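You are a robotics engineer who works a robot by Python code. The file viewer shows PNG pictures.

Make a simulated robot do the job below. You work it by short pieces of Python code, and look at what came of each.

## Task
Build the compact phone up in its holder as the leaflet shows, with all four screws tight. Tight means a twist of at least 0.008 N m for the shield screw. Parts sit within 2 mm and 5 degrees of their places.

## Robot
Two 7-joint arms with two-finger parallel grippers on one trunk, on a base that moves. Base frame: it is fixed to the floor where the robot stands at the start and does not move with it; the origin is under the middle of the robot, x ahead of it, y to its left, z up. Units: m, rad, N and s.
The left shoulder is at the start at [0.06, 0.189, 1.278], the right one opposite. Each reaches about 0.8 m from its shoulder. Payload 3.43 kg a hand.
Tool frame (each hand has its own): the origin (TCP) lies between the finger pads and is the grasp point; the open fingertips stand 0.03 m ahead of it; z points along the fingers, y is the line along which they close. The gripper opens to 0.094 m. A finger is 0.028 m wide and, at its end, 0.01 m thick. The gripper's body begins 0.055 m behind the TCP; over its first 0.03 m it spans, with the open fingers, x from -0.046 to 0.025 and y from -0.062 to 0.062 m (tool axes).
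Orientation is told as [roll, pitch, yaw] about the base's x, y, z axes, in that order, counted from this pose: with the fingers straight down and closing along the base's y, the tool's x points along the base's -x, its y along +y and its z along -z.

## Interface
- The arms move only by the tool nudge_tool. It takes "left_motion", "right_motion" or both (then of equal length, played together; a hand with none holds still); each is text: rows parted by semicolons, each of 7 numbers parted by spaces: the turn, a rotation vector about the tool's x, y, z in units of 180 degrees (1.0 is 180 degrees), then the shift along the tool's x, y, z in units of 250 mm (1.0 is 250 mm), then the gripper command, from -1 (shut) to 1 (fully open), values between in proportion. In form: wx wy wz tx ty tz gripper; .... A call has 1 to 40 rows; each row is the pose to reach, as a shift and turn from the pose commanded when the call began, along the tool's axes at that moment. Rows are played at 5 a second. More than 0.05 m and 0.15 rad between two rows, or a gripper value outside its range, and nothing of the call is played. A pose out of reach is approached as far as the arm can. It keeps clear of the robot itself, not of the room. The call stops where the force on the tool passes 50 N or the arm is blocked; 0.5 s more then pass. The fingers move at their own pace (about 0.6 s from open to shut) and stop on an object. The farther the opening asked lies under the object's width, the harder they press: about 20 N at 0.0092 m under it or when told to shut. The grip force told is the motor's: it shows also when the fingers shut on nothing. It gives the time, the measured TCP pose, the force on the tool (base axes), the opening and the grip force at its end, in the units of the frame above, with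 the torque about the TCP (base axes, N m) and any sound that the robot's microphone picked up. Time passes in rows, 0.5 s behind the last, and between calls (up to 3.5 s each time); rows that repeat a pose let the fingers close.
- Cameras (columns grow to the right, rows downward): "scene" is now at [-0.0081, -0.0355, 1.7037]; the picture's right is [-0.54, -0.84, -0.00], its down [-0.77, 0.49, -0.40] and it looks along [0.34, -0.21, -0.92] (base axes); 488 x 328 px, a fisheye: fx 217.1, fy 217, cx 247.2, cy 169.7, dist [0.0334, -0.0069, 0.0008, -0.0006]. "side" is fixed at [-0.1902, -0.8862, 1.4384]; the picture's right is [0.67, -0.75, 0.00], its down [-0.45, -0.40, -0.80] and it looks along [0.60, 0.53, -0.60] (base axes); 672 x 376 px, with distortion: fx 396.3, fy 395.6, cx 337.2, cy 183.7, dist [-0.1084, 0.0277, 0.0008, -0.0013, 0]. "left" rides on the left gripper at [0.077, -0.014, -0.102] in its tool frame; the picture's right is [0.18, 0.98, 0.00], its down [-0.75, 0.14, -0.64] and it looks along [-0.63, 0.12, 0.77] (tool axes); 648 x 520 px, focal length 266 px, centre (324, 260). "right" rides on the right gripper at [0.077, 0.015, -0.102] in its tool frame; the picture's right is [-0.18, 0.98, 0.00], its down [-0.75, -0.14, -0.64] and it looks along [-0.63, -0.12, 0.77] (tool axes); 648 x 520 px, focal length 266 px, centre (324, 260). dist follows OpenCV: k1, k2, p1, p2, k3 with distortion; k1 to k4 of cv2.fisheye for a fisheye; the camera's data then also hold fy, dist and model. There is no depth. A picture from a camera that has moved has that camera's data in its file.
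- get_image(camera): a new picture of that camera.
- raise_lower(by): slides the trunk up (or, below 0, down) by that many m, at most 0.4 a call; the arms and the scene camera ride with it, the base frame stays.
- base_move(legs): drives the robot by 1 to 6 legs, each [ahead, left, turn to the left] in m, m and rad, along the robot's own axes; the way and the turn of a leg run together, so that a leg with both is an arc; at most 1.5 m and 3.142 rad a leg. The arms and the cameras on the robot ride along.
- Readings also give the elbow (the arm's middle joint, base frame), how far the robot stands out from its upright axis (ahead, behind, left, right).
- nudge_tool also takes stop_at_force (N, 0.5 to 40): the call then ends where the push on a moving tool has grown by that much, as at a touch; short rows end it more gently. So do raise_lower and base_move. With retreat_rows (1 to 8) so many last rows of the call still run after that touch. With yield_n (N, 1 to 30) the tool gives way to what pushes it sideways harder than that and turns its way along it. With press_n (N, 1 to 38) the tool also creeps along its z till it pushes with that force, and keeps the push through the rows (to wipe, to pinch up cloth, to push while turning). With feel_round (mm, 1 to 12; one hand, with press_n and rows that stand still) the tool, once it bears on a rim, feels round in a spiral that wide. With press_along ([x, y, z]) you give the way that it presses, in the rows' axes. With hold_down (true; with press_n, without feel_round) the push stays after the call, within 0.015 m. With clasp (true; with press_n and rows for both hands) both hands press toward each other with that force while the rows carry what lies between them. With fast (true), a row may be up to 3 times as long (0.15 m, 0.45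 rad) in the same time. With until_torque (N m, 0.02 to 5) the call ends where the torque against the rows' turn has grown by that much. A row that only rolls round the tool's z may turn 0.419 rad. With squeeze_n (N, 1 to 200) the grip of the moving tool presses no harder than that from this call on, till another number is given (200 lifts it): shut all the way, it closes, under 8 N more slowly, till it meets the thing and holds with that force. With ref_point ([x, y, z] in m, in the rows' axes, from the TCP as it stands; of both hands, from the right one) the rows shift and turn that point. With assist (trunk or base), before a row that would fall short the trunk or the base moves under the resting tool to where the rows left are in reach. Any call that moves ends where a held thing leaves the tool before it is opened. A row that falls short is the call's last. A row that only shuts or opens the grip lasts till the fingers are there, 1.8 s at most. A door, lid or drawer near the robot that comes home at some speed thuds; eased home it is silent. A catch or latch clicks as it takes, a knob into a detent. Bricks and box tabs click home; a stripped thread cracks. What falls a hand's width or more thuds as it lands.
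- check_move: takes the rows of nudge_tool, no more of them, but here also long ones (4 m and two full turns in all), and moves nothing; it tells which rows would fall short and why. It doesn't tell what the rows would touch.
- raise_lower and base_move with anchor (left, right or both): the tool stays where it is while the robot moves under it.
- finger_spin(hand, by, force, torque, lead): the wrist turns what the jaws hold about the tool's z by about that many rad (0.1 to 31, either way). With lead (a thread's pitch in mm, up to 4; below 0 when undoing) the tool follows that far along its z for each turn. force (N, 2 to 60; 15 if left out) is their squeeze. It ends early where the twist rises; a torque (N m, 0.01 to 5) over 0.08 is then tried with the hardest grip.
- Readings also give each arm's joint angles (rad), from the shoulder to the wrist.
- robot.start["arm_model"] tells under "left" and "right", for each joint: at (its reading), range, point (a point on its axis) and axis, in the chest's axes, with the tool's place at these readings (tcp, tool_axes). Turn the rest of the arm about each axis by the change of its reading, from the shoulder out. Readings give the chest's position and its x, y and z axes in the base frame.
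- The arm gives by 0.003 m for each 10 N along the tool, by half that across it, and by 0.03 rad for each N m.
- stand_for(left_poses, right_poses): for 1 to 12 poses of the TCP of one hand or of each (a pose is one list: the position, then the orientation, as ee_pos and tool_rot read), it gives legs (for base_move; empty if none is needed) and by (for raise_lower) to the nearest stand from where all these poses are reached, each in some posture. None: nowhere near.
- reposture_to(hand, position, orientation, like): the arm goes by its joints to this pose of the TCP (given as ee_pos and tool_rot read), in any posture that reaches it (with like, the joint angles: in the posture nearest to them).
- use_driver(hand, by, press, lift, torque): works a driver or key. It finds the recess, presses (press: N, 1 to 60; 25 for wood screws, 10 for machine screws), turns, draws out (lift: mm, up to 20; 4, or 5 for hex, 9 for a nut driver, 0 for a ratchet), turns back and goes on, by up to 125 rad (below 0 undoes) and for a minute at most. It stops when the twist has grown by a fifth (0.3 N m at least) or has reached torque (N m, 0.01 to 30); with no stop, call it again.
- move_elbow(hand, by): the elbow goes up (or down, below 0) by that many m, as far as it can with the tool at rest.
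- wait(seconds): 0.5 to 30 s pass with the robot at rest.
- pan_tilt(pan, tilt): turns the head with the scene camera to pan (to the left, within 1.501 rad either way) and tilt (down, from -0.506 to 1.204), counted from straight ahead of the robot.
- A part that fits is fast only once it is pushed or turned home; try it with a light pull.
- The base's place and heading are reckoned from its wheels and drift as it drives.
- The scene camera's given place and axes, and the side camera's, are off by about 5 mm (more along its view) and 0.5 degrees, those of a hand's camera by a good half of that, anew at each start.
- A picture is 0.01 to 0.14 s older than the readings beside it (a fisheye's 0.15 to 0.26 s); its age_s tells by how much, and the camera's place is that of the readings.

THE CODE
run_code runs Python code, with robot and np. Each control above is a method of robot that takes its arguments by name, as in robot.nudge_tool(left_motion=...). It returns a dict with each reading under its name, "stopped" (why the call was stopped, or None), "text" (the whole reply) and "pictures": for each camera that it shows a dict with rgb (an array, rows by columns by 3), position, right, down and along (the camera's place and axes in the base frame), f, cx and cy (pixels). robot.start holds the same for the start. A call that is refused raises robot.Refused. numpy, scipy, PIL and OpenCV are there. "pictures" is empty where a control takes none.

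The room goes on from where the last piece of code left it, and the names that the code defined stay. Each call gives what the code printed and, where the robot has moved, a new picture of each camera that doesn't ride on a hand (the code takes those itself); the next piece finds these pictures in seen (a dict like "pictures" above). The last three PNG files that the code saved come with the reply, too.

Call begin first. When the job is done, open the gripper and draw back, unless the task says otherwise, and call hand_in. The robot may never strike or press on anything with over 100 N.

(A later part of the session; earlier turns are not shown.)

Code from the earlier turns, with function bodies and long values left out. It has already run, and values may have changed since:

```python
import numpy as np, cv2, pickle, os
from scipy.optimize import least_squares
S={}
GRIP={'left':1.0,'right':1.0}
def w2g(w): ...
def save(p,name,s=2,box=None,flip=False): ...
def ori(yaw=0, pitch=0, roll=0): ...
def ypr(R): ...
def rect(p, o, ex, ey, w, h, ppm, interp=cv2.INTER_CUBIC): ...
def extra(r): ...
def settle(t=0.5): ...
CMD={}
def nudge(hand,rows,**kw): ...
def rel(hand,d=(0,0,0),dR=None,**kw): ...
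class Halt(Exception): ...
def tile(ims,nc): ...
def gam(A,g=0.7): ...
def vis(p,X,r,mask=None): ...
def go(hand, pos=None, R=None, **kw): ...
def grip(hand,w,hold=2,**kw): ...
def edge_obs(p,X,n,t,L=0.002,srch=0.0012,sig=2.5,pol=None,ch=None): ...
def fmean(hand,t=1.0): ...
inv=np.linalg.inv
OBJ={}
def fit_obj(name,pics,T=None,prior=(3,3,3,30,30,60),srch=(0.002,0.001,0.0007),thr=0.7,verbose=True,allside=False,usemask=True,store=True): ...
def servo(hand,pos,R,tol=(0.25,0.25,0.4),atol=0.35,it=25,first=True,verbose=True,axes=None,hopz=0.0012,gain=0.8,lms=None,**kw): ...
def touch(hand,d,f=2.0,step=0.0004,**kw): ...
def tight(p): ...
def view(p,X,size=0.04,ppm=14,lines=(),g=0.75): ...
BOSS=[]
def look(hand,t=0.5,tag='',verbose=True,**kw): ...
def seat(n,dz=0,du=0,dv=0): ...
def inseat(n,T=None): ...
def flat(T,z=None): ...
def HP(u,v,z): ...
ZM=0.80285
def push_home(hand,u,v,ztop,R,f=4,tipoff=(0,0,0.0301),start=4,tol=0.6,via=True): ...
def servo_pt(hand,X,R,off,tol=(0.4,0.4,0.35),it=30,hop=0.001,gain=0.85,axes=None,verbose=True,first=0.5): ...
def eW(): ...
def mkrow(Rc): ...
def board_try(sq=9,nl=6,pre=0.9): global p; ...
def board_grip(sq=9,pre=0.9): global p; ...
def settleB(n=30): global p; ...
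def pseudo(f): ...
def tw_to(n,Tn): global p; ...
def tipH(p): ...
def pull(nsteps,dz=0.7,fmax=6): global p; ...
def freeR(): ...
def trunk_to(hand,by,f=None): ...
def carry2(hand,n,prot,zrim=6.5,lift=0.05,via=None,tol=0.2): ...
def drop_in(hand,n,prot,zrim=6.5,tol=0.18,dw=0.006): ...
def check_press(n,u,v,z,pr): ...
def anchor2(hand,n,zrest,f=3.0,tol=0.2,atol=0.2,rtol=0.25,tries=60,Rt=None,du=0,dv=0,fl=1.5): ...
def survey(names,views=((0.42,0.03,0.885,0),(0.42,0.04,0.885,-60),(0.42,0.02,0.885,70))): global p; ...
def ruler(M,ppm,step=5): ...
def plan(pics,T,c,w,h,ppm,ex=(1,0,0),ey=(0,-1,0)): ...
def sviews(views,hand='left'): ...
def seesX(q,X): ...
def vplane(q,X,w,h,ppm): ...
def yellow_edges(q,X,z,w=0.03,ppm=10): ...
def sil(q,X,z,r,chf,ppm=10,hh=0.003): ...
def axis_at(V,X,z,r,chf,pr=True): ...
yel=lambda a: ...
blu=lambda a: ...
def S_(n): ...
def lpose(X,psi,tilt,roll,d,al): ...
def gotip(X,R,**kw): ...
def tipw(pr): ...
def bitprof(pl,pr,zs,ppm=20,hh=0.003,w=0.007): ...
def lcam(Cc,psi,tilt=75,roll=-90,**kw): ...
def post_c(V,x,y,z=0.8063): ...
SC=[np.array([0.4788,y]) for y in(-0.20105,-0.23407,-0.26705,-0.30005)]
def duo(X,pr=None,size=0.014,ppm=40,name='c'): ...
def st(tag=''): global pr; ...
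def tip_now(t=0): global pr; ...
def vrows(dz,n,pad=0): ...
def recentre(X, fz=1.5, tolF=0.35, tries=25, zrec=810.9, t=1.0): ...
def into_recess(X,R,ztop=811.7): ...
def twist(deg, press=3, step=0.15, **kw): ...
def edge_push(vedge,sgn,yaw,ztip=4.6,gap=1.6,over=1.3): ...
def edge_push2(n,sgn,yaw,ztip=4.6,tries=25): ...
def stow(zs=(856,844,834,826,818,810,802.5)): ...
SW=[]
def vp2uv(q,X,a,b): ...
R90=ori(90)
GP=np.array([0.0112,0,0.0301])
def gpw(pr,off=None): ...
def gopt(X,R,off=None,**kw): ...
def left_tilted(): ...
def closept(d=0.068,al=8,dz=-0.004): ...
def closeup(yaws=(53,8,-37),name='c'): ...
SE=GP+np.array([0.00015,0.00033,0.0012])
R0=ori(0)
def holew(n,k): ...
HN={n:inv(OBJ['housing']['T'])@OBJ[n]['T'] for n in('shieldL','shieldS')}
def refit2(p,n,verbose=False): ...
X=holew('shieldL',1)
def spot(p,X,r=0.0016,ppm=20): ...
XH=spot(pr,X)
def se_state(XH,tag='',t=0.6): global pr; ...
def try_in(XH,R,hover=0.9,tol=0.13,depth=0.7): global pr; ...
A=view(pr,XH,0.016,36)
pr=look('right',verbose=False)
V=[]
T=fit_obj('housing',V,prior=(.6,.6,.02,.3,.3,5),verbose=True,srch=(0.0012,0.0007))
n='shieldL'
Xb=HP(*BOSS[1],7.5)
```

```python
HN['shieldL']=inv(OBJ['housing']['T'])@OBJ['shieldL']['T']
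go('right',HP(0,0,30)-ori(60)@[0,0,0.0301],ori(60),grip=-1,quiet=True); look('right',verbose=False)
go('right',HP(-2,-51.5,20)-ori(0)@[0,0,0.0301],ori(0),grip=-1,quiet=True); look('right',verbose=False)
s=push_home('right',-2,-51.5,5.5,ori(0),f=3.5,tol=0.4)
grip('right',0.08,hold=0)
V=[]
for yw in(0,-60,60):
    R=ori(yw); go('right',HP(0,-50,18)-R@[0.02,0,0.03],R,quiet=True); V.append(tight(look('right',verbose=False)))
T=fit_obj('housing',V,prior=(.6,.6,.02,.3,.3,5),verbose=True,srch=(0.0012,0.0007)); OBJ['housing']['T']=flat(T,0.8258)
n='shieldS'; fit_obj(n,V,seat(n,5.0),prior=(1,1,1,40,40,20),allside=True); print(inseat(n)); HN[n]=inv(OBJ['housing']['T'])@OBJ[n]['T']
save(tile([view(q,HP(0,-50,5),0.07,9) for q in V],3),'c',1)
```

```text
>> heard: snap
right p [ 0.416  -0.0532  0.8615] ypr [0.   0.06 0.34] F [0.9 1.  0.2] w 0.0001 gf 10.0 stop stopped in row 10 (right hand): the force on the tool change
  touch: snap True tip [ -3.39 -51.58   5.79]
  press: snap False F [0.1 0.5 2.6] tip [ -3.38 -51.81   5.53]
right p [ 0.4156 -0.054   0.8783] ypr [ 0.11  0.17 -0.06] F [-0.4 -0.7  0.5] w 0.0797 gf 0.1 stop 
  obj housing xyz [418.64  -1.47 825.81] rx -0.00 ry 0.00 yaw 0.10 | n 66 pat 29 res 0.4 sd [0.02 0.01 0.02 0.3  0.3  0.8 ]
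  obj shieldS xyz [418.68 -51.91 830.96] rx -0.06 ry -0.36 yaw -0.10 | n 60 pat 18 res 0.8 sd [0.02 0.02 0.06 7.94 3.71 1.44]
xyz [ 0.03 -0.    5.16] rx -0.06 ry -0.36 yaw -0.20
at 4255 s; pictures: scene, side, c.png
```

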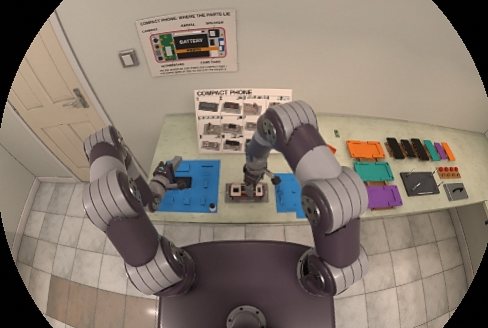

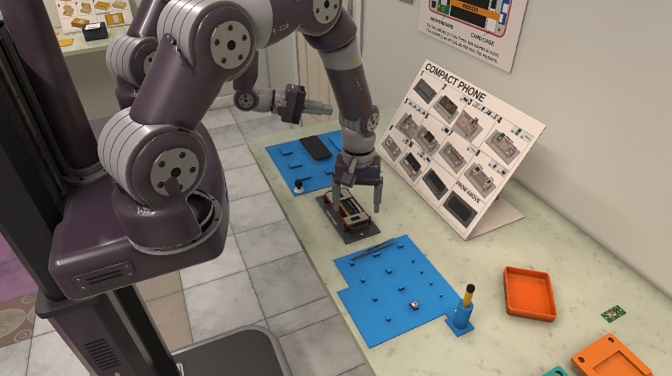

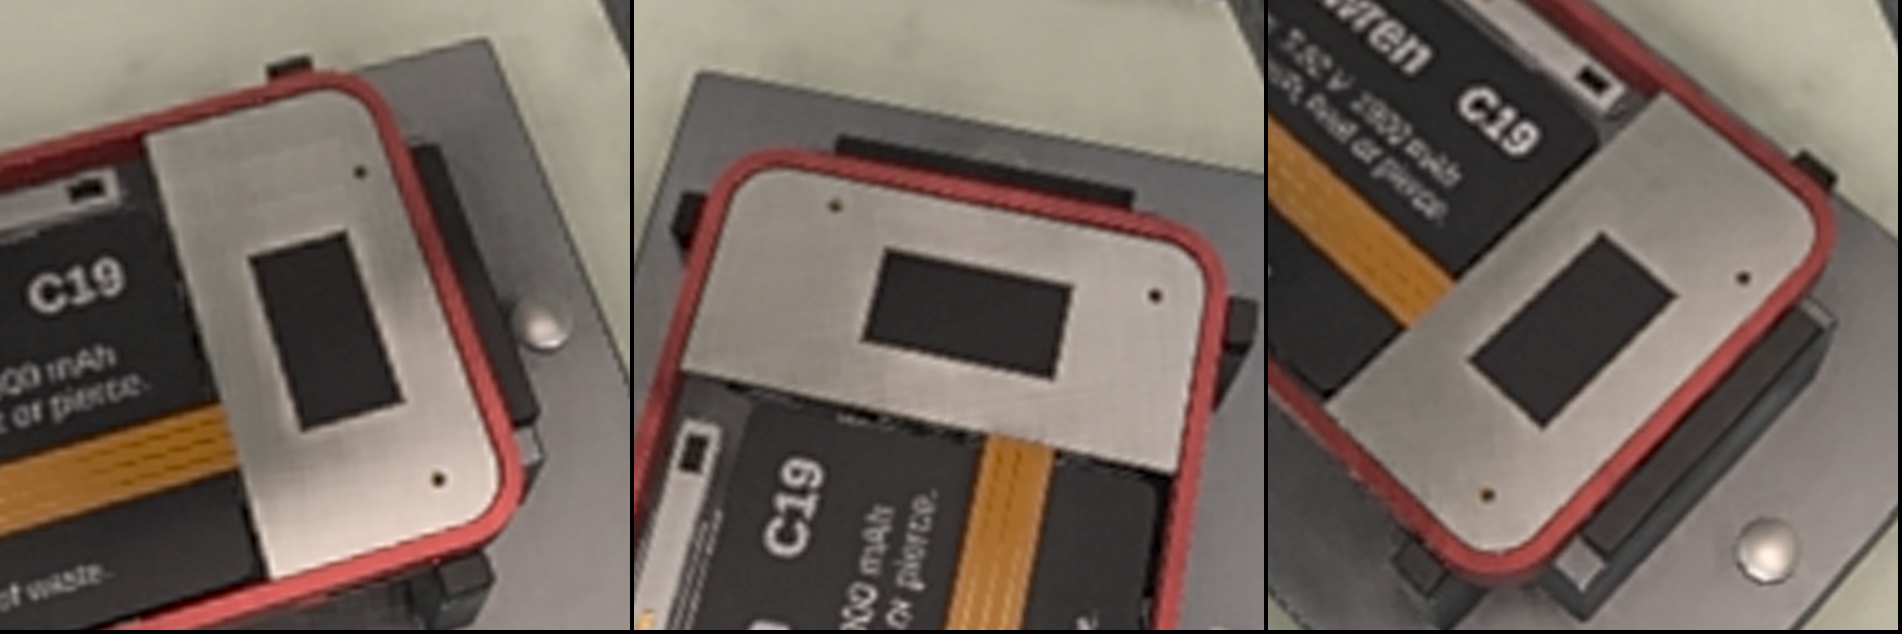

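```python
go('right',(0.44,-0.12,0.88),ori(60),grip=-1,quiet=True)
def feel(X,R,off,z0,f=1.5):
    gopt(np.r_[X,z0+0.008],R,off=off,grip=-1,quiet=True); servo('right',np.r_[X,z0+0.003]-R@off,R,tol=(0.6,0.6,0.6),atol=0.25,verbose=False)
    r=touch('right',[0,0,-0.005],f=f,step=0.0004); out=[]
    for k in range(2):
        F=fmean('right',0.8); p=look('right',0,verbose=False); out.append((round(gpw(p,off)[2]*1e3,2),round(F[2],1)))
        if k==0: rel('right',[0,0,-0.0006],quiet=True)
    rel('right',[0,0,0.006],step=0.003,quiet=True); return out
print('post',feel(SC[0],R90,np.array([0.009,0.004,0.0301]),0.811))
print('head',feel(SC[1],R90,np.array([0.009,0.004,0.0301]),0.8118))
```

```text
right p [ 0.483  -0.1918  0.8404] ypr [90.07 -0.    0.17] F [-0.2  1.   0.5] w 0.0001 gf 6.8 stop stopped in row 11 (right hand): the force on the tool change
post [(np.float64(811.21), np.float64(-0.3)), (np.float64(811.0), np.float64(1.4))]
right p [ 0.4842 -0.2253  0.8425] ypr [90.07  0.06  0.23] F [-0.7 -1.1  1. ] w 0.0001 gf 6.5 stop stopped in row 9 (right hand): the force on the tool changed
head [(np.float64(811.73), np.float64(1.3)), (np.float64(811.73), np.float64(1.4))]
at 4279 s; pictures: scene, side
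```

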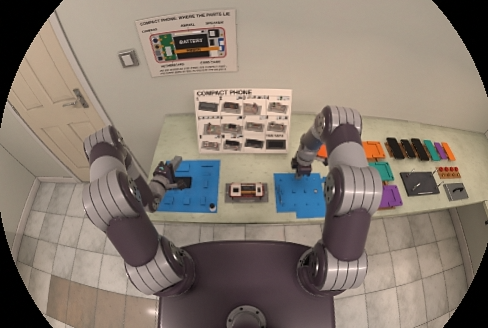

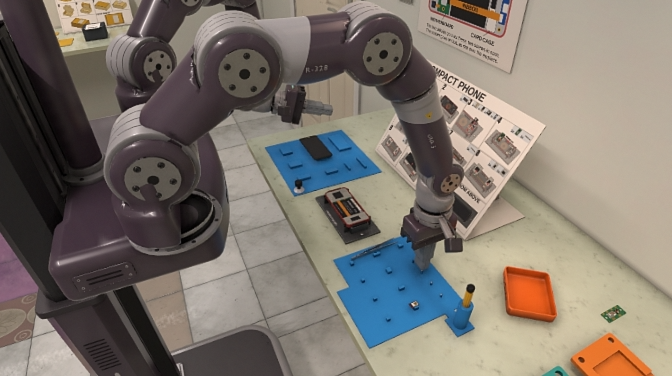

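```python
def set_w(hand,w,tol=0.00016):
    c=w-0.0003
    for k in range(6):
        nudge(hand,[np.r_[np.zeros(6),w2g(0.012)]]*2); nudge(hand,[np.r_[np.zeros(6),w2g(c)]]*3)
        ws=[S[hand+'_gripper_width']]; settle(0.5); ws.append(S[hand+'_gripper_width']); e=np.mean(ws)-w
        if abs(e)<tol: break
        c-=e*0.8
    print('  opening',ws,'cmd %.2f'%(c*1e3))
def on_post(X,R,tries=6):
    global pr
    for k in range(tries):
        pr=servo_pt('right',np.r_[X,0.8127],R,GP,tol=(0.17,0.5,0.4),it=100,hop=0.0006,first=0.5)
        z=gpw(pr)[2]*1e3; trunk_to('right',-(z-811.0+0.55)/1e3)
        for j in range(3):
            F=fmean('right',0.8); pr=look('right',0,verbose=False); e=(gpw(pr)-np.r_[X,0.811])*1e3; print('  post',np.round(e,2),np.round(F,2))
            if F[2]>0.9 or e[2]<-0.25: break
            trunk_to('right',-(max(e[2],0)+0.35)/1e3)
        if abs(e[2])<0.2 and F[2]>0.6 and abs(e[0])<0.35: return True
        trunk_to('right',0.0025)
    return False
gopt(np.r_[SC[1],0.819],R90,quiet=True); set_w('right',0.004)
pr=servo('right',np.r_[SC[1],0.815]-R90@GP,R90,tol=(0.6,0.6,0.6),atol=0.2)
ok=on_post(SC[1],R90); print(ok,ypr(pr['tcpv'][1]))
save(view(pr,np.r_[SC[1],0.811],0.016,40),'c',1)
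```

```text
opening [0.0039, 0.0039] cmd 3.30
  servo right it 7 ok err mm [0.08 0.13 0.05] deg [-0.02 -0.06 -0.09] sd [0.03 0.03 0.04] id 2813 F [ 0.2  0.2 -0.1]
  servo_pt it 12 ok err [0.12 0.26 0.19] F [ 1.2  0.6 -0.3]
  post [-0.11  0.12  0.03] [-0.16 -0.73  2.69]
True [89.94 -0.08 -0.11]
at 4304 s; pictures: scene, side, c.png
```

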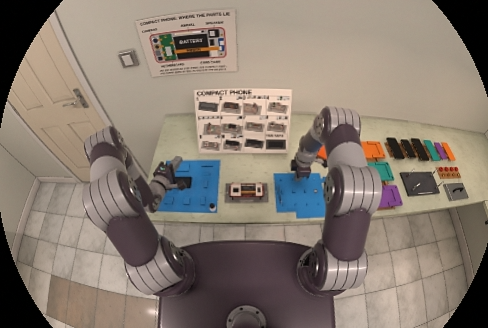

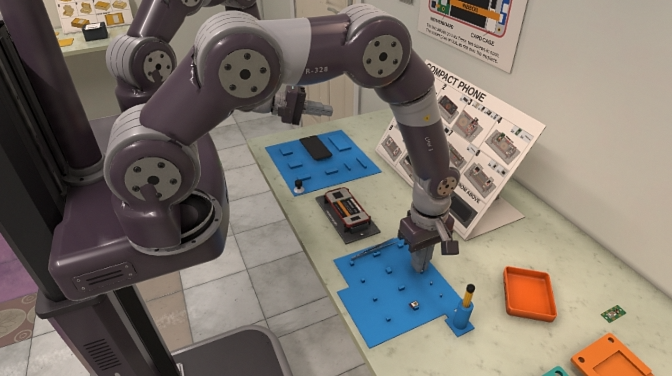

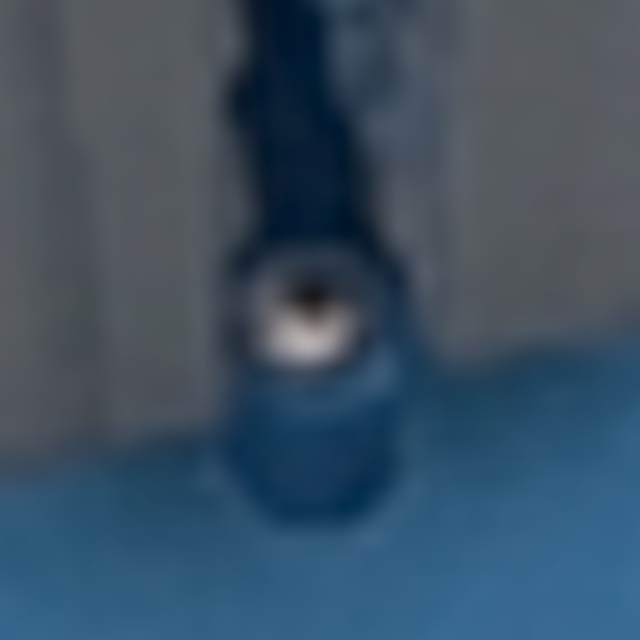

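```python
def pinch(X,cmd=0.00015,sq=5):
    global pr
    nudge('right',[np.r_[np.zeros(6),w2g(cmd)]]*4,squeeze_n=sq); F=fmean('right',1.0); pr=look('right',0,verbose=False); e=(gpw(pr)-np.r_[X,0.811])*1e3
    print('  pinch',np.round(e,2),np.round(F,2),'w',S['right_gripper_width'],'gf',S['right_gripper_force']); return e,F
e,F=pinch(SC[1])
save(view(pr,np.r_[SC[1],0.811],0.016,40),'c',1)
```

```text
>> stopped in row 4 (right hand): the held thing left the tool; the commanded pose is now the measured one
  pinch [-0.22  0.8   0.97] [ 0.16  0.13 -0.24] w 0.0 gf 15.6
at 4306 s; pictures: scene, side, c.png
```

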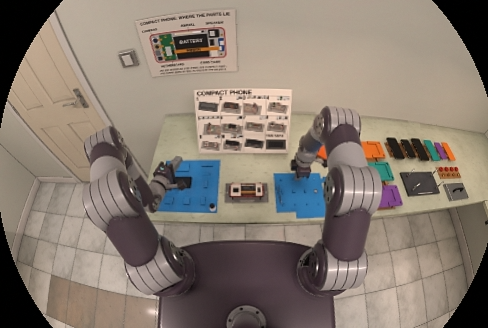

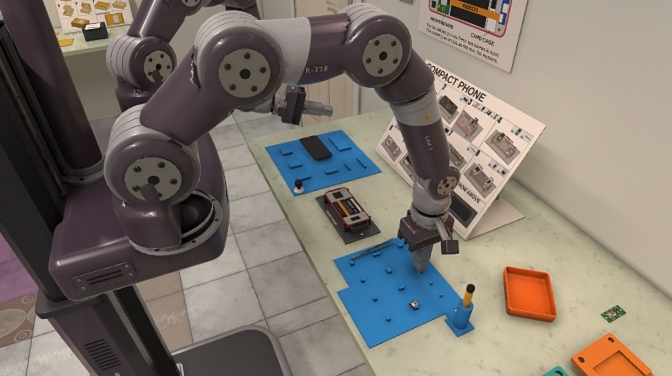

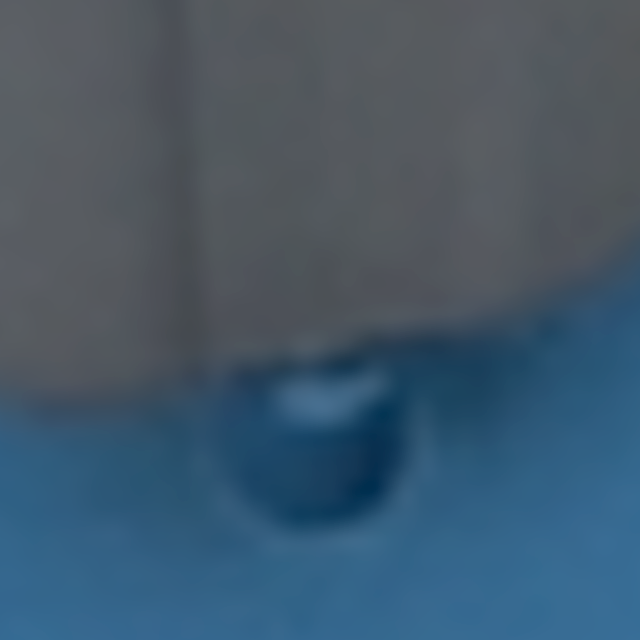

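```python
trunk_to('right',0.008); grip('right',0.02,hold=1,squeeze_n=200); pr=look('right',verbose=False); save(view(pr,np.r_[SC[1],0.811],0.016,30),'c',1)
def gcmd(w,n=3,**kw):
    nudge('right',[np.r_[np.zeros(6),w2g(w)]]*n,**kw); return S['right_gripper_width'],S['right_gripper_force']
for w in(0.012,0.0046,0.0015,0.012,0.0033,0.0015,0.012,0.0033,0.0045,0.0014,0.012,0.0008):
    t0=S['time']; print(w,gcmd(w),round(S['time']-t0,1))
```

```text
right p [ 0.4793 -0.2218  0.8485] ypr [89.9  -0.17  0.06] F [0.2 0.2 0.1] w 0.02 gf 0.1 stop 
0.012 (0.0119, 0.0) 1.0
0.0046 (0.0039, 0.1) 1.0
0.0015 (0.0001, 15.7) 1.0
0.012 (0.0122, 0.0) 1.0
0.0033 (0.0041, 0.1) 1.0
0.0015 (0.0004, 15.8) 1.0
0.012 (0.0119, 0.1) 1.0
0.0033 (0.0039, 0.1) 1.0
0.0045 (0.0039, 0.1) 0.8
0.0014 (0.0003, 16.0) 1.0
0.012 (0.0121, 0.0) 1.0
0.0008 (0.0002, 16.0) 1.0
at 4320 s; pictures: scene, side, c.png
```

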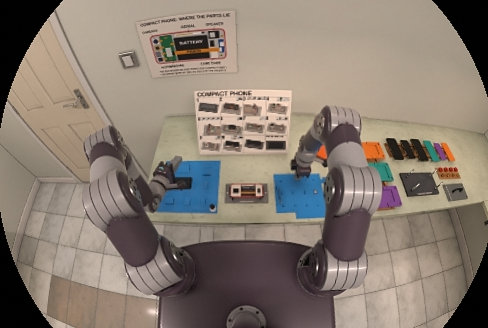

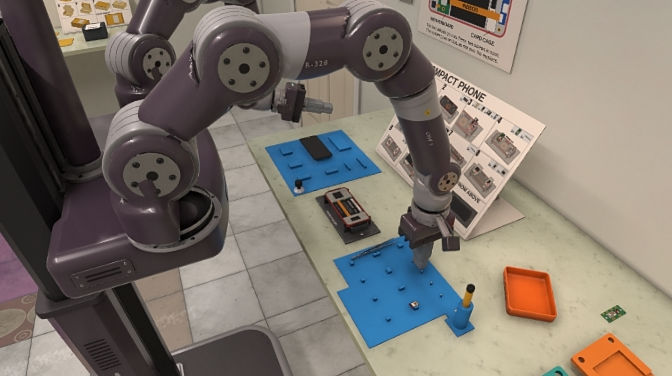

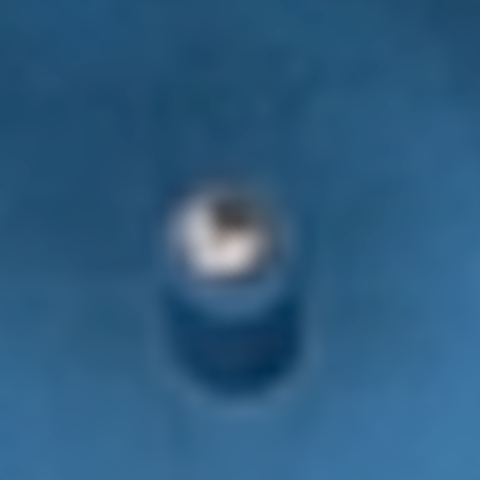

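```python
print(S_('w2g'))
out=[]
for w in(1.7,1.9,2.1,2.3,2.5,2.8,3.0,3.6,4.2,5.0,5.5,6.0,6.5,7.0):
    gcmd(0.012,2); a=gcmd(w/1e3); out.append((w,round(a[0]*1e3,1),a[1]))
print(out)
out=[]
for w in(1.9,2.3,2.8,3.6,5.0,6.0):
    gcmd(0,2); a=gcmd(w/1e3,4); out.append((w,round(a[0]*1e3,1),a[1]))
print(out)
```

```text
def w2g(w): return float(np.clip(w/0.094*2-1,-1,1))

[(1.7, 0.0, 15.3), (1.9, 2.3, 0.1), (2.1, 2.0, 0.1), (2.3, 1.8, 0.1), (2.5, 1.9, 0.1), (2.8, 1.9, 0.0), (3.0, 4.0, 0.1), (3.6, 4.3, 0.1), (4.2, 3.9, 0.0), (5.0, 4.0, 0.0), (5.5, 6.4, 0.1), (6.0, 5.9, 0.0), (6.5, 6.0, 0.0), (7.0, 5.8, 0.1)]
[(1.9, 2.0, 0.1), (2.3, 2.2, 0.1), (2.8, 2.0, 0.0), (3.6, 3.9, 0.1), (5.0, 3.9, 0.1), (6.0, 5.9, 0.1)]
at 4356 s; pictures: scene, side
```

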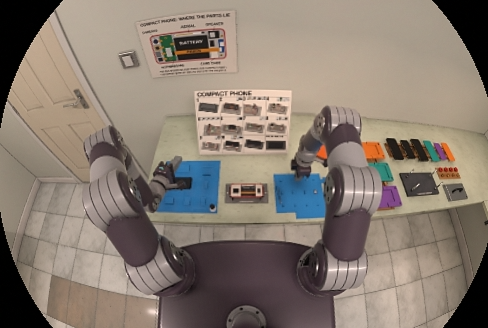

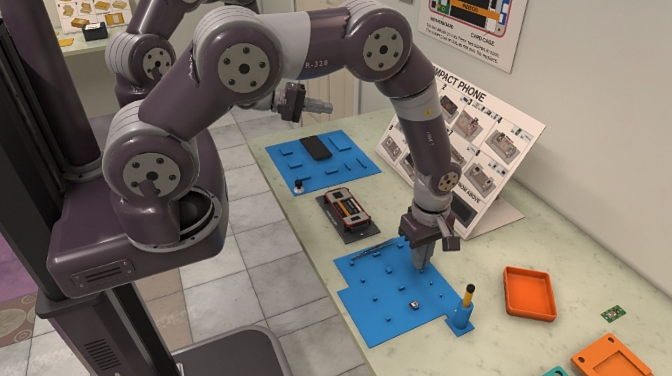

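```python
gcmd(0.012,2); print(gcmd(0.00495)); print(gcmd(0.0019)); gcmd(0.012,2); print(gcmd(0.00495))
pr=servo('right',np.r_[SC[1],0.815]-R90@GP,R90,tol=(0.6,0.6,0.6),atol=0.2)
ok=on_post(SC[1],R90); print(ok,ypr(pr['tcpv'][1]))
assert ok
e,F=pinch(SC[1],cmd=0.0019,sq=200)
save(view(pr,np.r_[SC[1],0.811],0.016,40),'c',1)
```

```text
(0.004, 0.0)
(0.0018, 0.0)
(0.0058, 0.1)
  servo right it 3 ok err mm [ 0.54  0.03 -0.46] deg [-0.15  0.02 -0.05] sd [0.03 0.03 0.04] id 2833 F [0.1 0.5 0.9]
  servo_pt it 3 ok err [0.09 0.25 0.33] F [ 0.4  0.2 -0.2]
  post [-0.06  0.05 -0.74] [-0.04  0.18 -0.13]
  servo_pt it 12 ok err [-0.1  -0.39 -0.21] F [-0.2 -0.2  0.4]
  post [-0.39 -0.8  -0.7 ] [-0.01 -0.03  0.23]
  servo_pt it 4 ok err [ 0.06 -0.2   0.05] F [-0.4 -0.7  0.1]
  post [ 0.05  0.18 -0.05] [ 0.2  -0.46  0.13]
  post [-0.05  0.47 -0.88] [ 0.15  0.28 -0.06]
  servo_pt it 5 ok err [-0.14 -0.46 -0.29] F [-0.3  0.6 -0.7]
  post [-0.3  -0.14 -0.4 ] [-0.08 -0.01 -0.06]
  servo_pt it 1 ok err [ 0.11 -0.12  0.17] F [ 0.2 -0.4  0.4]
  post [ 0.34 -0.12 -1.35] [-0.11  0.07 -0.14]
  servo_pt it 1 ok err [0.16 0.31 0.32] F [0.4 0.7 0.2]
  post [ 0.19  0.   -0.59] [ 0.18 -0.03 -0.1 ]
False [89.94  0.34  0.04]
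Traceback (most recent call last):
  File "code369", line 4, in <module>
    assert ok
           ^^
AssertionError
at 4397 s; pictures: scene, side
```

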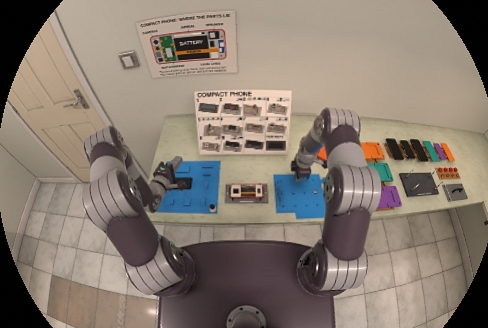

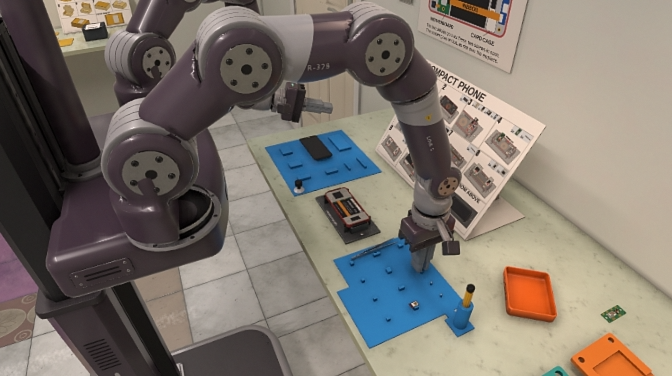

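```python
def open4():
    for k in range(10):
        gcmd(0.012,2); w=gcmd(0.00492)[0]
        if abs(w-0.004)<0.0005: return w
    raise Halt('no 4')
gopt(np.r_[SC[1],0.816],R90,step=0.002,quiet=True); print(open4())
pr=servo('right',np.r_[SC[1],0.815]-R90@GP,R90,tol=(0.6,0.6,0.6),atol=0.2)
GRIP['right']=w2g(0.00492); print(S['right_gripper_width'])
ok=on_post(SC[1],R90,tries=3); print(ok,ypr(pr['tcpv'][1]),S['right_gripper_width'])
assert ok
e,F=pinch(SC[1],cmd=0.0019,sq=200)
save(view(pr,np.r_[SC[1],0.811],0.016,40),'c',1)
```

```text
0.0038
  servo right it 7 ok err mm [ 0.39 -0.24  0.29] deg [ 0.18  0.01 -0.06] sd [0.04 0.03 0.04] id 2880 F [ 0.4  0.1 -1.2]
0.0038
  servo_pt it 10 ok err [ 0.01  0.04 -0.28] F [-0.5  0.8 -0.5]
  post [-0.16  0.5   0.06] [-0.53 -0.07  2.85]
True [89.93  0.09  0.04] 0.0038
  pinch [-0.41  0.4   0.  ] [ 0.27 -0.13  2.68] w 0.0029 gf 2.9
at 4416 s; pictures: scene, side, c.png
```

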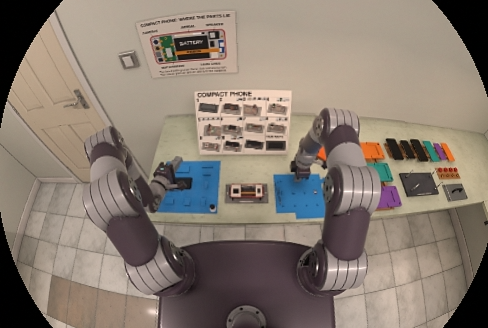

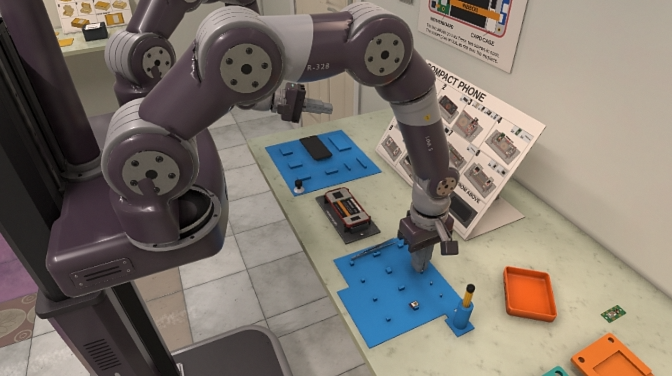

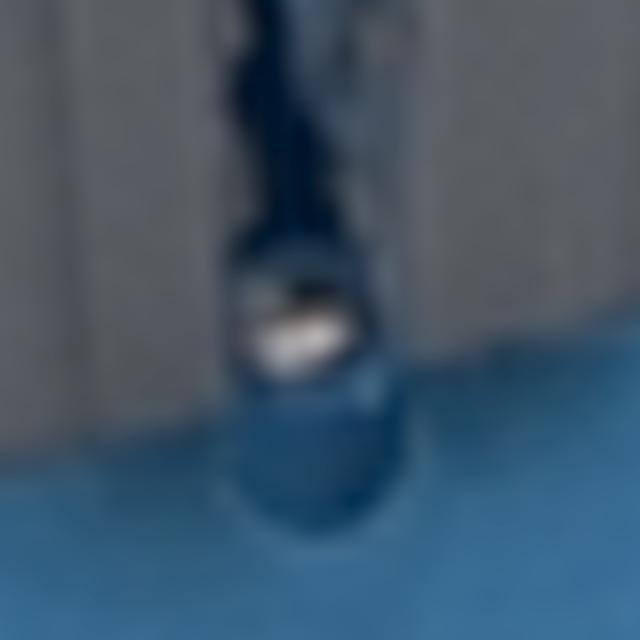

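```python
r=trunk_to('right',0.012); print(r['stopped'],extra(r)); pr=look('right',verbose=False); print(S['right_gripper_width'],S['right_gripper_force'],np.round((gpw(pr)-np.r_[SC[1],0.811])*1e3,2))
save(view(pr,gpw(pr)-[0,0,0.004],0.02,36),'c',1)
```

```text
>> stopped: the held thing left the tool; the commanded pose is now the measured one
the held thing left the tool; the commanded pose is now the measured one ['stopped: the held thing left the tool; the commanded pose is now the measured one']
0.0012 0.1 [-0.58  0.62  8.23]
at 4417 s; pictures: scene, side, c.png
```

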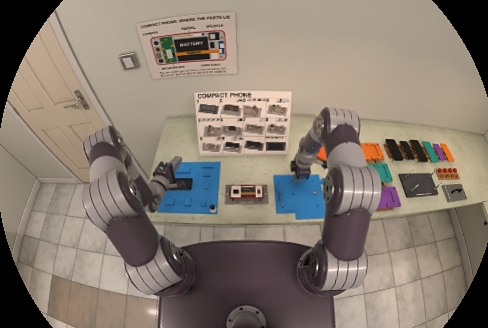

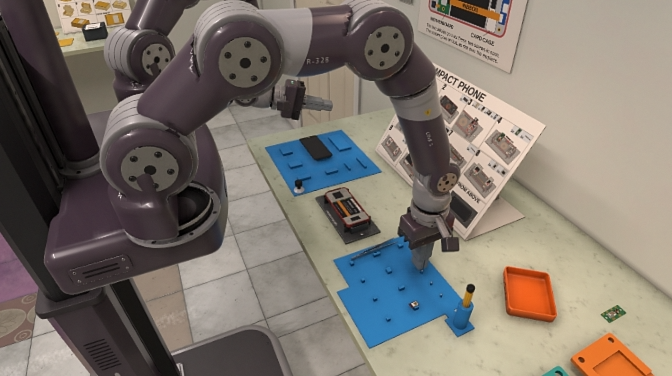

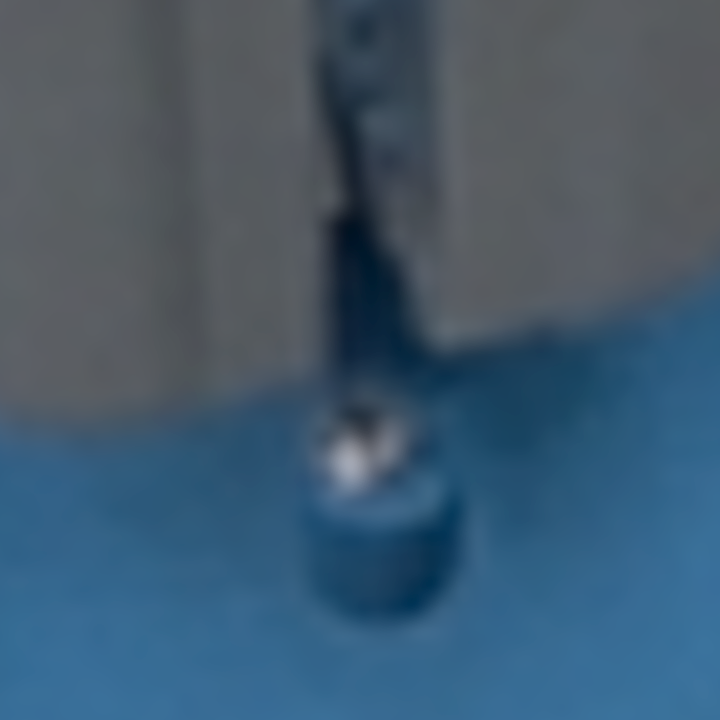

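```python
def postviews(X,yaws=(90,30,-30),z=0.826):
    V=[]
    for yw in yaws:
        R=ori(yw); go('right',np.r_[X,z]-R@[0.02,0,0.03],R,grip=w2g(0.04),quiet=True); V.append(tight(look('right',verbose=False)))
    save(tile([ruler(gam(plan([q],np.eye(4),(*(X*1e3),811.4),10,10,45,ex=(0,-1,0),ey=(-1,0,0))),45,1) for q in V],4),'c',1)
    print([np.round(q['position']-np.r_[X,0.811],3) for q in V]); return V
rel('right',[0,0,0.005],quiet=True)
V=postviews(SC[1],(135,90,20,-40))
```

```text
[array([ 0.03 , -0.053,  0.149]), array([-0.018, -0.058,  0.147]), array([-0.061, -0.004,  0.149]), array([-0.033,  0.05 ,  0.148])]
at 4429 s; pictures: scene, side, c.png
```

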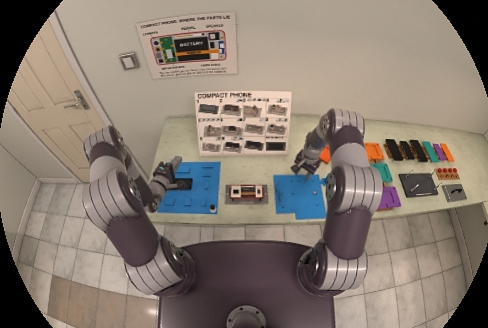

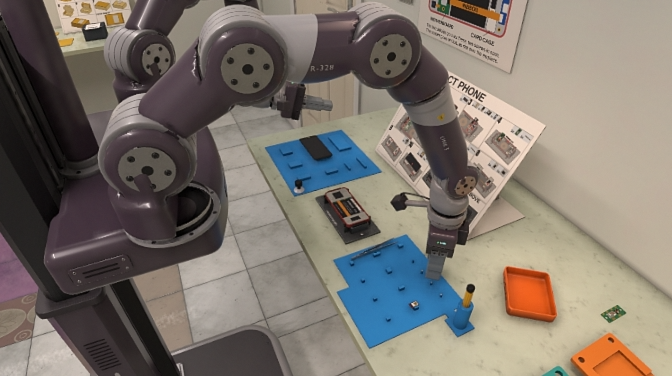

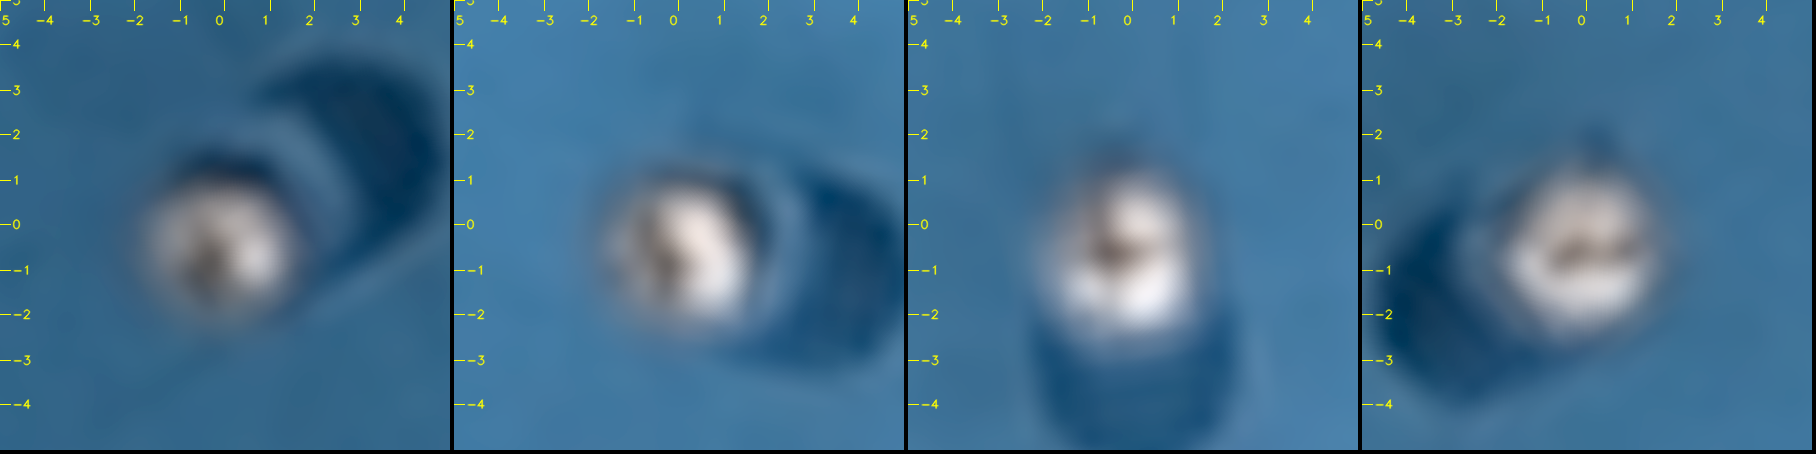

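```python
V+=postviews(SC[2],(-40,20,90,135))
for k in range(4):
    post_c(V+SW,*SC[k],z=0.8045)
def ring_c(V,X):
    # centre of the post from its foot outline on the mat
    obs=[]
    for q in V:
        d=q['position'][:2]-X; a0=np.arctan2(d[1],d[0])
        if np.linalg.norm(d)>0.12: continue
        for da in(-60,-30,0,30,60):
            a=a0+np.radians(da); nn=np.array([np.cos(a),np.sin(a),0]); P=np.r_[X,ZM]+nn*0.0024
            if not vis(q,P,0.002,q['mask'])[0]: continue
            m=edge_obs(q,P,nn,np.array([-nn[1],nn[0],0]),L=0.0004,srch=0.0009,ch=None)
            if m and m[1]>0.6: obs.append((nn[:2],m[0]*1e3))
        q.pop('rgbf',None)
    M=np.array([np.r_[o[0],1] for o in obs]); b=np.array([o[1] for o in obs]); s=least_squares(lambda s:(M@s-b)*10,[0,0,0],loss='cauchy').x
    print(np.round(X*1e3+s[:2],2),'r %.2f'%(2.4+s[2]),len(obs))
for k in range(4): ring_c(V+SW,SC[k])
print('head',feel(SC[1],R90,np.array([0.009,0.004,0.0301]),0.8122))
V=postviews(SC[1],(90,20,-40))
```

```text
[array([-0.035,  0.053,  0.147]), array([-0.059, -0.006,  0.15 ]), array([-0.019, -0.058,  0.147]), array([ 0.031, -0.053,  0.149])]
[ 478.78 -201.01] [ 0.2   0.05 -0.03 -0.05  0.02 -0.05 -0.03  0.09 -0.1   0.   -0.03] 4.77
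[ 478.79 -234.02] [-0.02  0.12  0.12 -0.   -0.04 -0.01  0.05  0.06  0.09 -0.08 -0.04  0.03] 4.73
[ 478.79 -267.03] [-0.25 -0.01  0.09  0.01  0.01  0.01  0.07 -0.01 -0.03 -0.01  0.04] 4.83
[ 478.81 -300.07] [ 0.05  0.01 -0.01  0.03  0.02 -0.01 -0.03] 6.83
[ 478.73 -201.01] r 2.18 54
[ 478.74 -234.07] r 2.19 65
[ 478.77 -267.1 ] r 2.21 56
[ 478.71 -300.06] r 2.18 35
right p [ 0.4811 -0.2258  0.8413] ypr [90.07  0.11  0.06] F [-0.3 -0.3 -0.1] w 0.0 gf 13.9 stop stopped in row 13 (right hand): the force on the tool change
head [(np.float64(811.96), np.float64(0.3)), (np.float64(811.74), np.float64(1.8))]
[array([-0.017, -0.061,  0.146]), array([-0.06 , -0.001,  0.15 ]), array([-0.034,  0.051,  0.147])]
at 4459 s; pictures: scene, side, c.png
```

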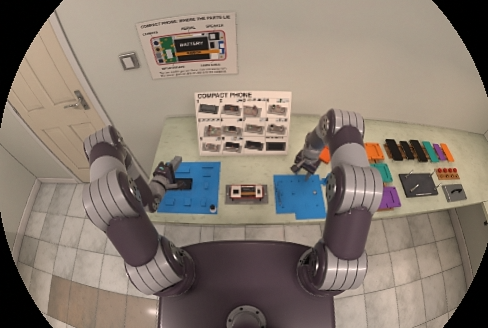

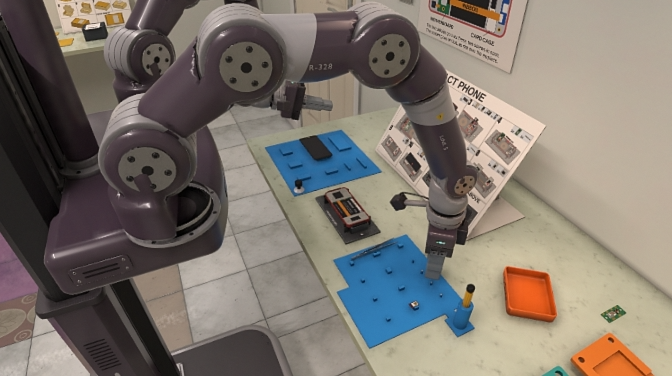

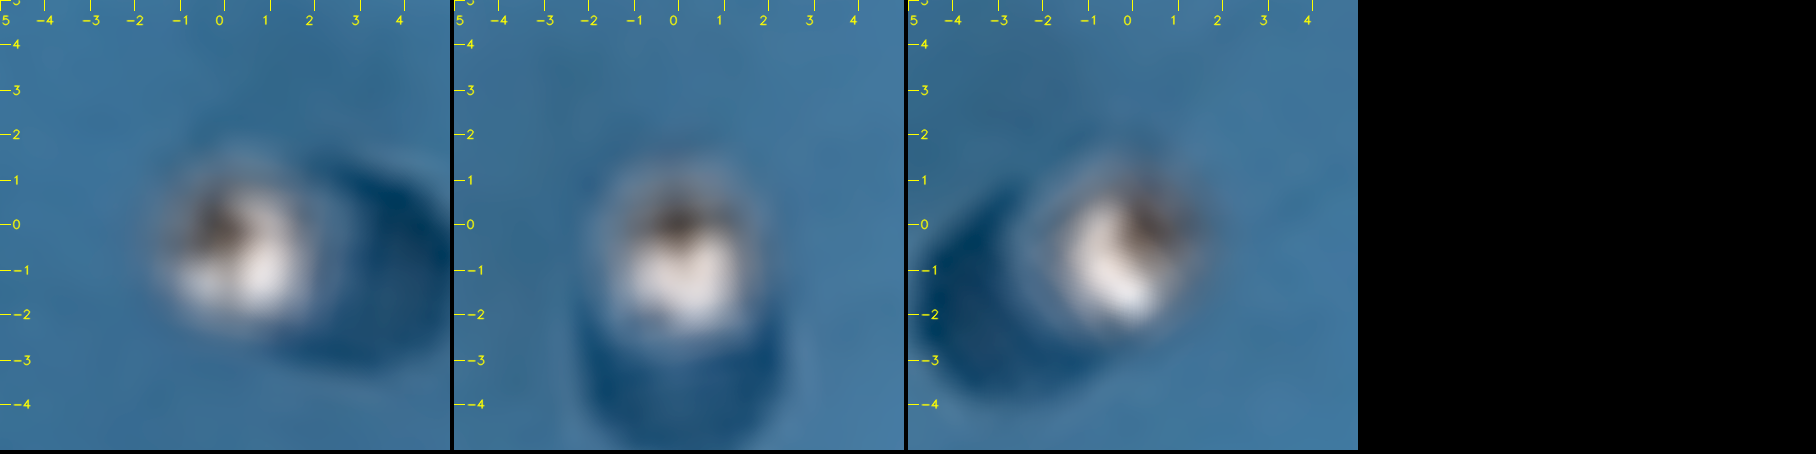

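```python
SC=[np.array([0.47876,y]) for y in(-0.20102,-0.23405,-0.26706,-0.30006)]
def centre_on(X,f=3.0,tol=(0.12,0.6),fl=0.8,tries=40):
    global pr
    for k in range(tries):
        F=fmean('right',0.8); pr=look('right',0,verbose=False); e=(gpw(pr)-np.r_[X,0.811])*1e3; w=S['right_gripper_width']
        if w<0.0024 or abs(e[2])>0.4: print('  lost',np.round(e,2),w); return False
        if abs(e[0])<tol[0] and abs(e[1])<tol[1] and np.abs(F[:2]).max()<fl and F[2]>1: print('  centred',k,np.round(e,2),np.round(F,2),w); return True
        d=np.r_[-e[0]*0.8+F[0]*0.1,-(e[1]*0.5 if abs(e[1])>tol[1]*0.7 else 0)+F[1]*0.1,np.clip((F[2]-f)*0.25,-1,1)]*1e-3
        c,Rc=CMD['right']; nudge('right',[np.r_[0,0,0,Rc.T@d/0.25,GRIP['right']]])
    print('  not centred',np.round(e,2),np.round(F,2)); return False
gopt(np.r_[SC[1],0.82],R90,quiet=True); open4()
pr=servo('right',np.r_[SC[1],0.815]-R90@GP,R90,tol=(0.6,0.6,0.6),atol=0.2)
ok=on_post(SC[1]+[-0.00015,0],R90,tries=4); assert ok
e,F=pinch(SC[1],cmd=0.0019,sq=200); IM=[view(pr,np.r_[SC[1],0.811],0.012,40)]
ok=centre_on(SC[1],f=4); IM.append(view(pr,np.r_[SC[1],0.811],0.012,40))
if ok:
    trunk_to('right',-0.003); F=fmean('right',1.0); pr=look('right',0,verbose=False); print(np.round((gpw(pr)-np.r_[SC[1],0.811])*1e3,2),np.round(F,1),S['right_gripper_width']); IM.append(view(pr,np.r_[SC[1],0.811],0.012,40))
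save(np.hstack(IM),'c',1)
```

```text
servo right it 6 ok err mm [ 0.47  0.55 -0.52] deg [-0.19  0.13 -0.09] sd [0.03 0.03 0.04] id 2920 F [ 0.9  0.  -0.7]
  servo_pt it 13 ok err [ 0.06 -0.4  -0.38] F [-0.3 -0.1 -0.1]
  post [-0.11  0.03  0.07] [-0.23 -0.24  2.46]
  pinch [ 0.03 -0.16 -0.58] [ 0.39 -2.3  -0.17] w 0.0047 gf 5.3
  lost [ 0.04 -0.16 -0.56] 0.0047
at 4484 s; pictures: scene, side, c.png
```

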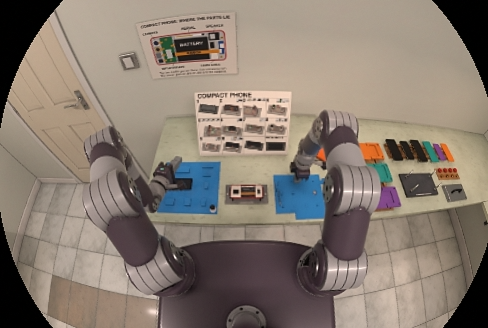

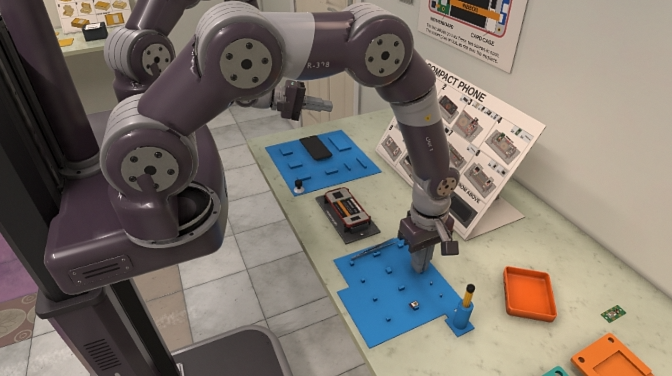

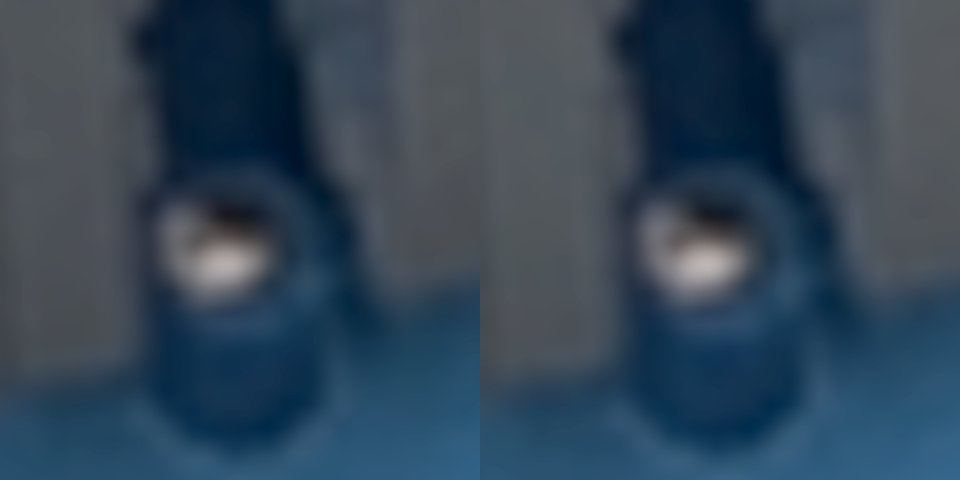

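```python
def get_pinch(X,dx=0.0,tries=6):
    global pr
    for k in range(tries):
        gcmd(0.012,2); pr=look('right',0,verbose=False); gopt(np.r_[X,0.8155],R90,step=0.002,quiet=True); open4()
        pr=servo('right',np.r_[X,0.8148]-R90@GP,R90,tol=(0.6,0.6,0.6),atol=0.2,verbose=False)
        if S['right_gripper_width']>0.0046: continue
        if not on_post(X+[dx,0],R90,tries=3): continue
        e,F=pinch(X,cmd=0.0019,sq=200)
        if 0.0025<S['right_gripper_width']<0.0034 and abs(e[2])<0.2: return True
    return False
ok=get_pinch(SC[1],-0.00015); assert ok
IM=[view(pr,np.r_[SC[1],0.811],0.012,40)]
ok=centre_on(SC[1],f=4); IM.append(view(pr,np.r_[SC[1],0.811],0.012,40))
if ok:
    trunk_to('right',-0.003); F=fmean('right',1.0); pr=look('right',0,verbose=False); print(np.round((gpw(pr)-np.r_[SC[1],0.811])*1e3,2),np.round(F,1),S['right_gripper_width']); IM.append(view(pr,np.r_[SC[1],0.811],0.012,40))
save(np.hstack(IM),'c',1)
```

```text
servo_pt it 4 ok err [ 0.03 -0.32  0.19] F [0.2 0.4 0.3]
  post [ 0.37 -0.46  0.06] [-0.43 -0.64  3.4 ]
  servo_pt it 5 ok err [ 0.11  0.18 -0.2 ] F [ 0.2  0.1 -0.4]
  post [-0.16 -0.22  0.04] [-0.4  -0.02  2.3 ]
  pinch [-0.01  0.52 -0.76] [0.67 2.14 0.41] w 0.0048 gf 6.1
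  servo_pt it 9 ok err [-0.05  0.36  0.2 ] F [-1.6  0.5  0.1]
  post [-0.1   0.28  0.03] [-0.07  1.21  2.23]
  pinch [ 0.02  0.22 -1.17] [0.71 1.72 0.18] w 0.0049 gf 6.1
  servo_pt it 8 ok err [-0.07  0.05  0.12] F [-0.6  0.1 -0.9]
  post [-0.    0.38  0.01] [-0.2  -0.27  1.17]
  pinch [-0.    0.27 -0.88] [ 0.83 -0.51 -0.16] w 0.0047 gf 5.8
  servo_pt it 7 ok err [0.07 0.13 0.19] F [ 0.  -0.3 -0.2]
  post [-0.17  0.38  0.04] [-0.82  1.55  4.02]
  pinch [ 0.02  0.08 -1.58] [-1.5  -0.79 -0.16] w 0.0047 gf 5.2
  servo_pt it 6 ok err [ 0.16 -0.11 -0.38] F [-0.1  0.2 -1.1]
  post [ 0.08 -0.5   0.04] [0.44 2.07 2.82]
  pinch [ 0.01 -0.79 -0.64] [ 0.64 -1.07 -0.01] w 0.0049 gf 6.3
  servo_pt it 3 ok err [-0.14 -0.48  0.16] F [-0.4  0.   0.2]
  post [-0.4  -0.15  0.02] [ 0.04 -0.34  1.25]
  servo_pt it 1 ok err [ 0.16  0.34 -0.03] F [0.7 0.1 0.2]
  post [-0.43  0.53  0.01] [-0.15  0.55  2.16]
  servo_pt it 12 ok err [-0.13 -0.29  0.35] F [ 0.7 -0.3  0.1]
  post [0.43 0.23 0.04] [-0.32 -0.34  3.32]
Traceback (most recent call last):
  File "code375", line 11, in <module>
    ok=get_pinch(SC[1],-0.00015); assert ok
                                         ^^
AssertionError
at 4612 s; pictures: scene, side
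```

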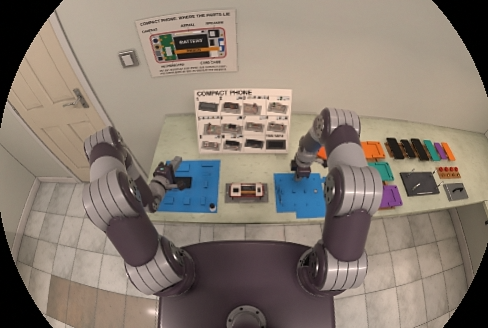

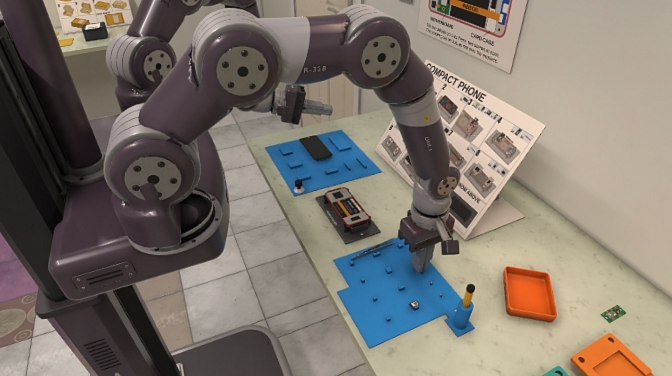

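```python
def hover_pinch(X,dx=0.0,tries=4):
    global pr
    for k in range(tries):
        gcmd(0.012,2); pr=look('right',0,verbose=False); gopt(np.r_[X,0.8135],R90,step=0.002,quiet=True); gcmd(0.0062,2)
        pr=servo('right',np.r_[X,0.813]-R90@GP,R90,tol=(0.6,0.6,0.6),atol=0.2,verbose=False)
        pr=servo_pt('right',np.r_[X+[dx,0],0.81113],R90,GP,tol=(0.16,0.6,0.1),it=200,hop=0.0008,first=0)
        e=(gpw(pr)-np.r_[X+[dx,0],0.81113])*1e3
        if abs(e[2])>0.11: continue
        nudge('right',[np.r_[np.zeros(6),w2g(0.0021)]]); F=fmean('right',0.8); pr=look('right',0,verbose=False); e=(gpw(pr)-np.r_[X,0.811])*1e3; w=S['right_gripper_width']
        print('  pinch',np.round(e,2),np.round(F,2),'w',w,'gf',S['right_gripper_force'])
        if 0.0025<w<0.0034 and S['right_gripper_force']>1: return True
    return False
ok=hover_pinch(SC[1],-0.0001)
IM=[view(pr,np.r_[SC[1],0.811],0.012,40)]
if ok: ok=centre_on(SC[1],f=4); IM.append(view(pr,np.r_[SC[1],0.811],0.012,40))
if ok:
    trunk_to('right',-0.003); F=fmean('right',1.0); pr=look('right',0,verbose=False); print(np.round((gpw(pr)-np.r_[SC[1],0.811])*1e3,2),np.round(F,1),S['right_gripper_width']); IM.append(view(pr,np.r_[SC[1],0.811],0.012,40))
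save(np.hstack(IM),'c',1)
```

```text
servo_pt it 29 ok err [ 0.05 -0.32  0.03] F [ 1.1 -0.5 -0.7]
  pinch [-1.42  0.02  0.09] [-2.71  0.01 -0.19] w 0.0032 gf 1.5
  centred 37 [-0.06  0.05  0.04] [-0.35 -0.23  3.15] 0.003
[-0.05  0.05  0.02] [-2.5 -1.5 10.8] 0.003
at 4691 s; pictures: scene, side, c.png
```

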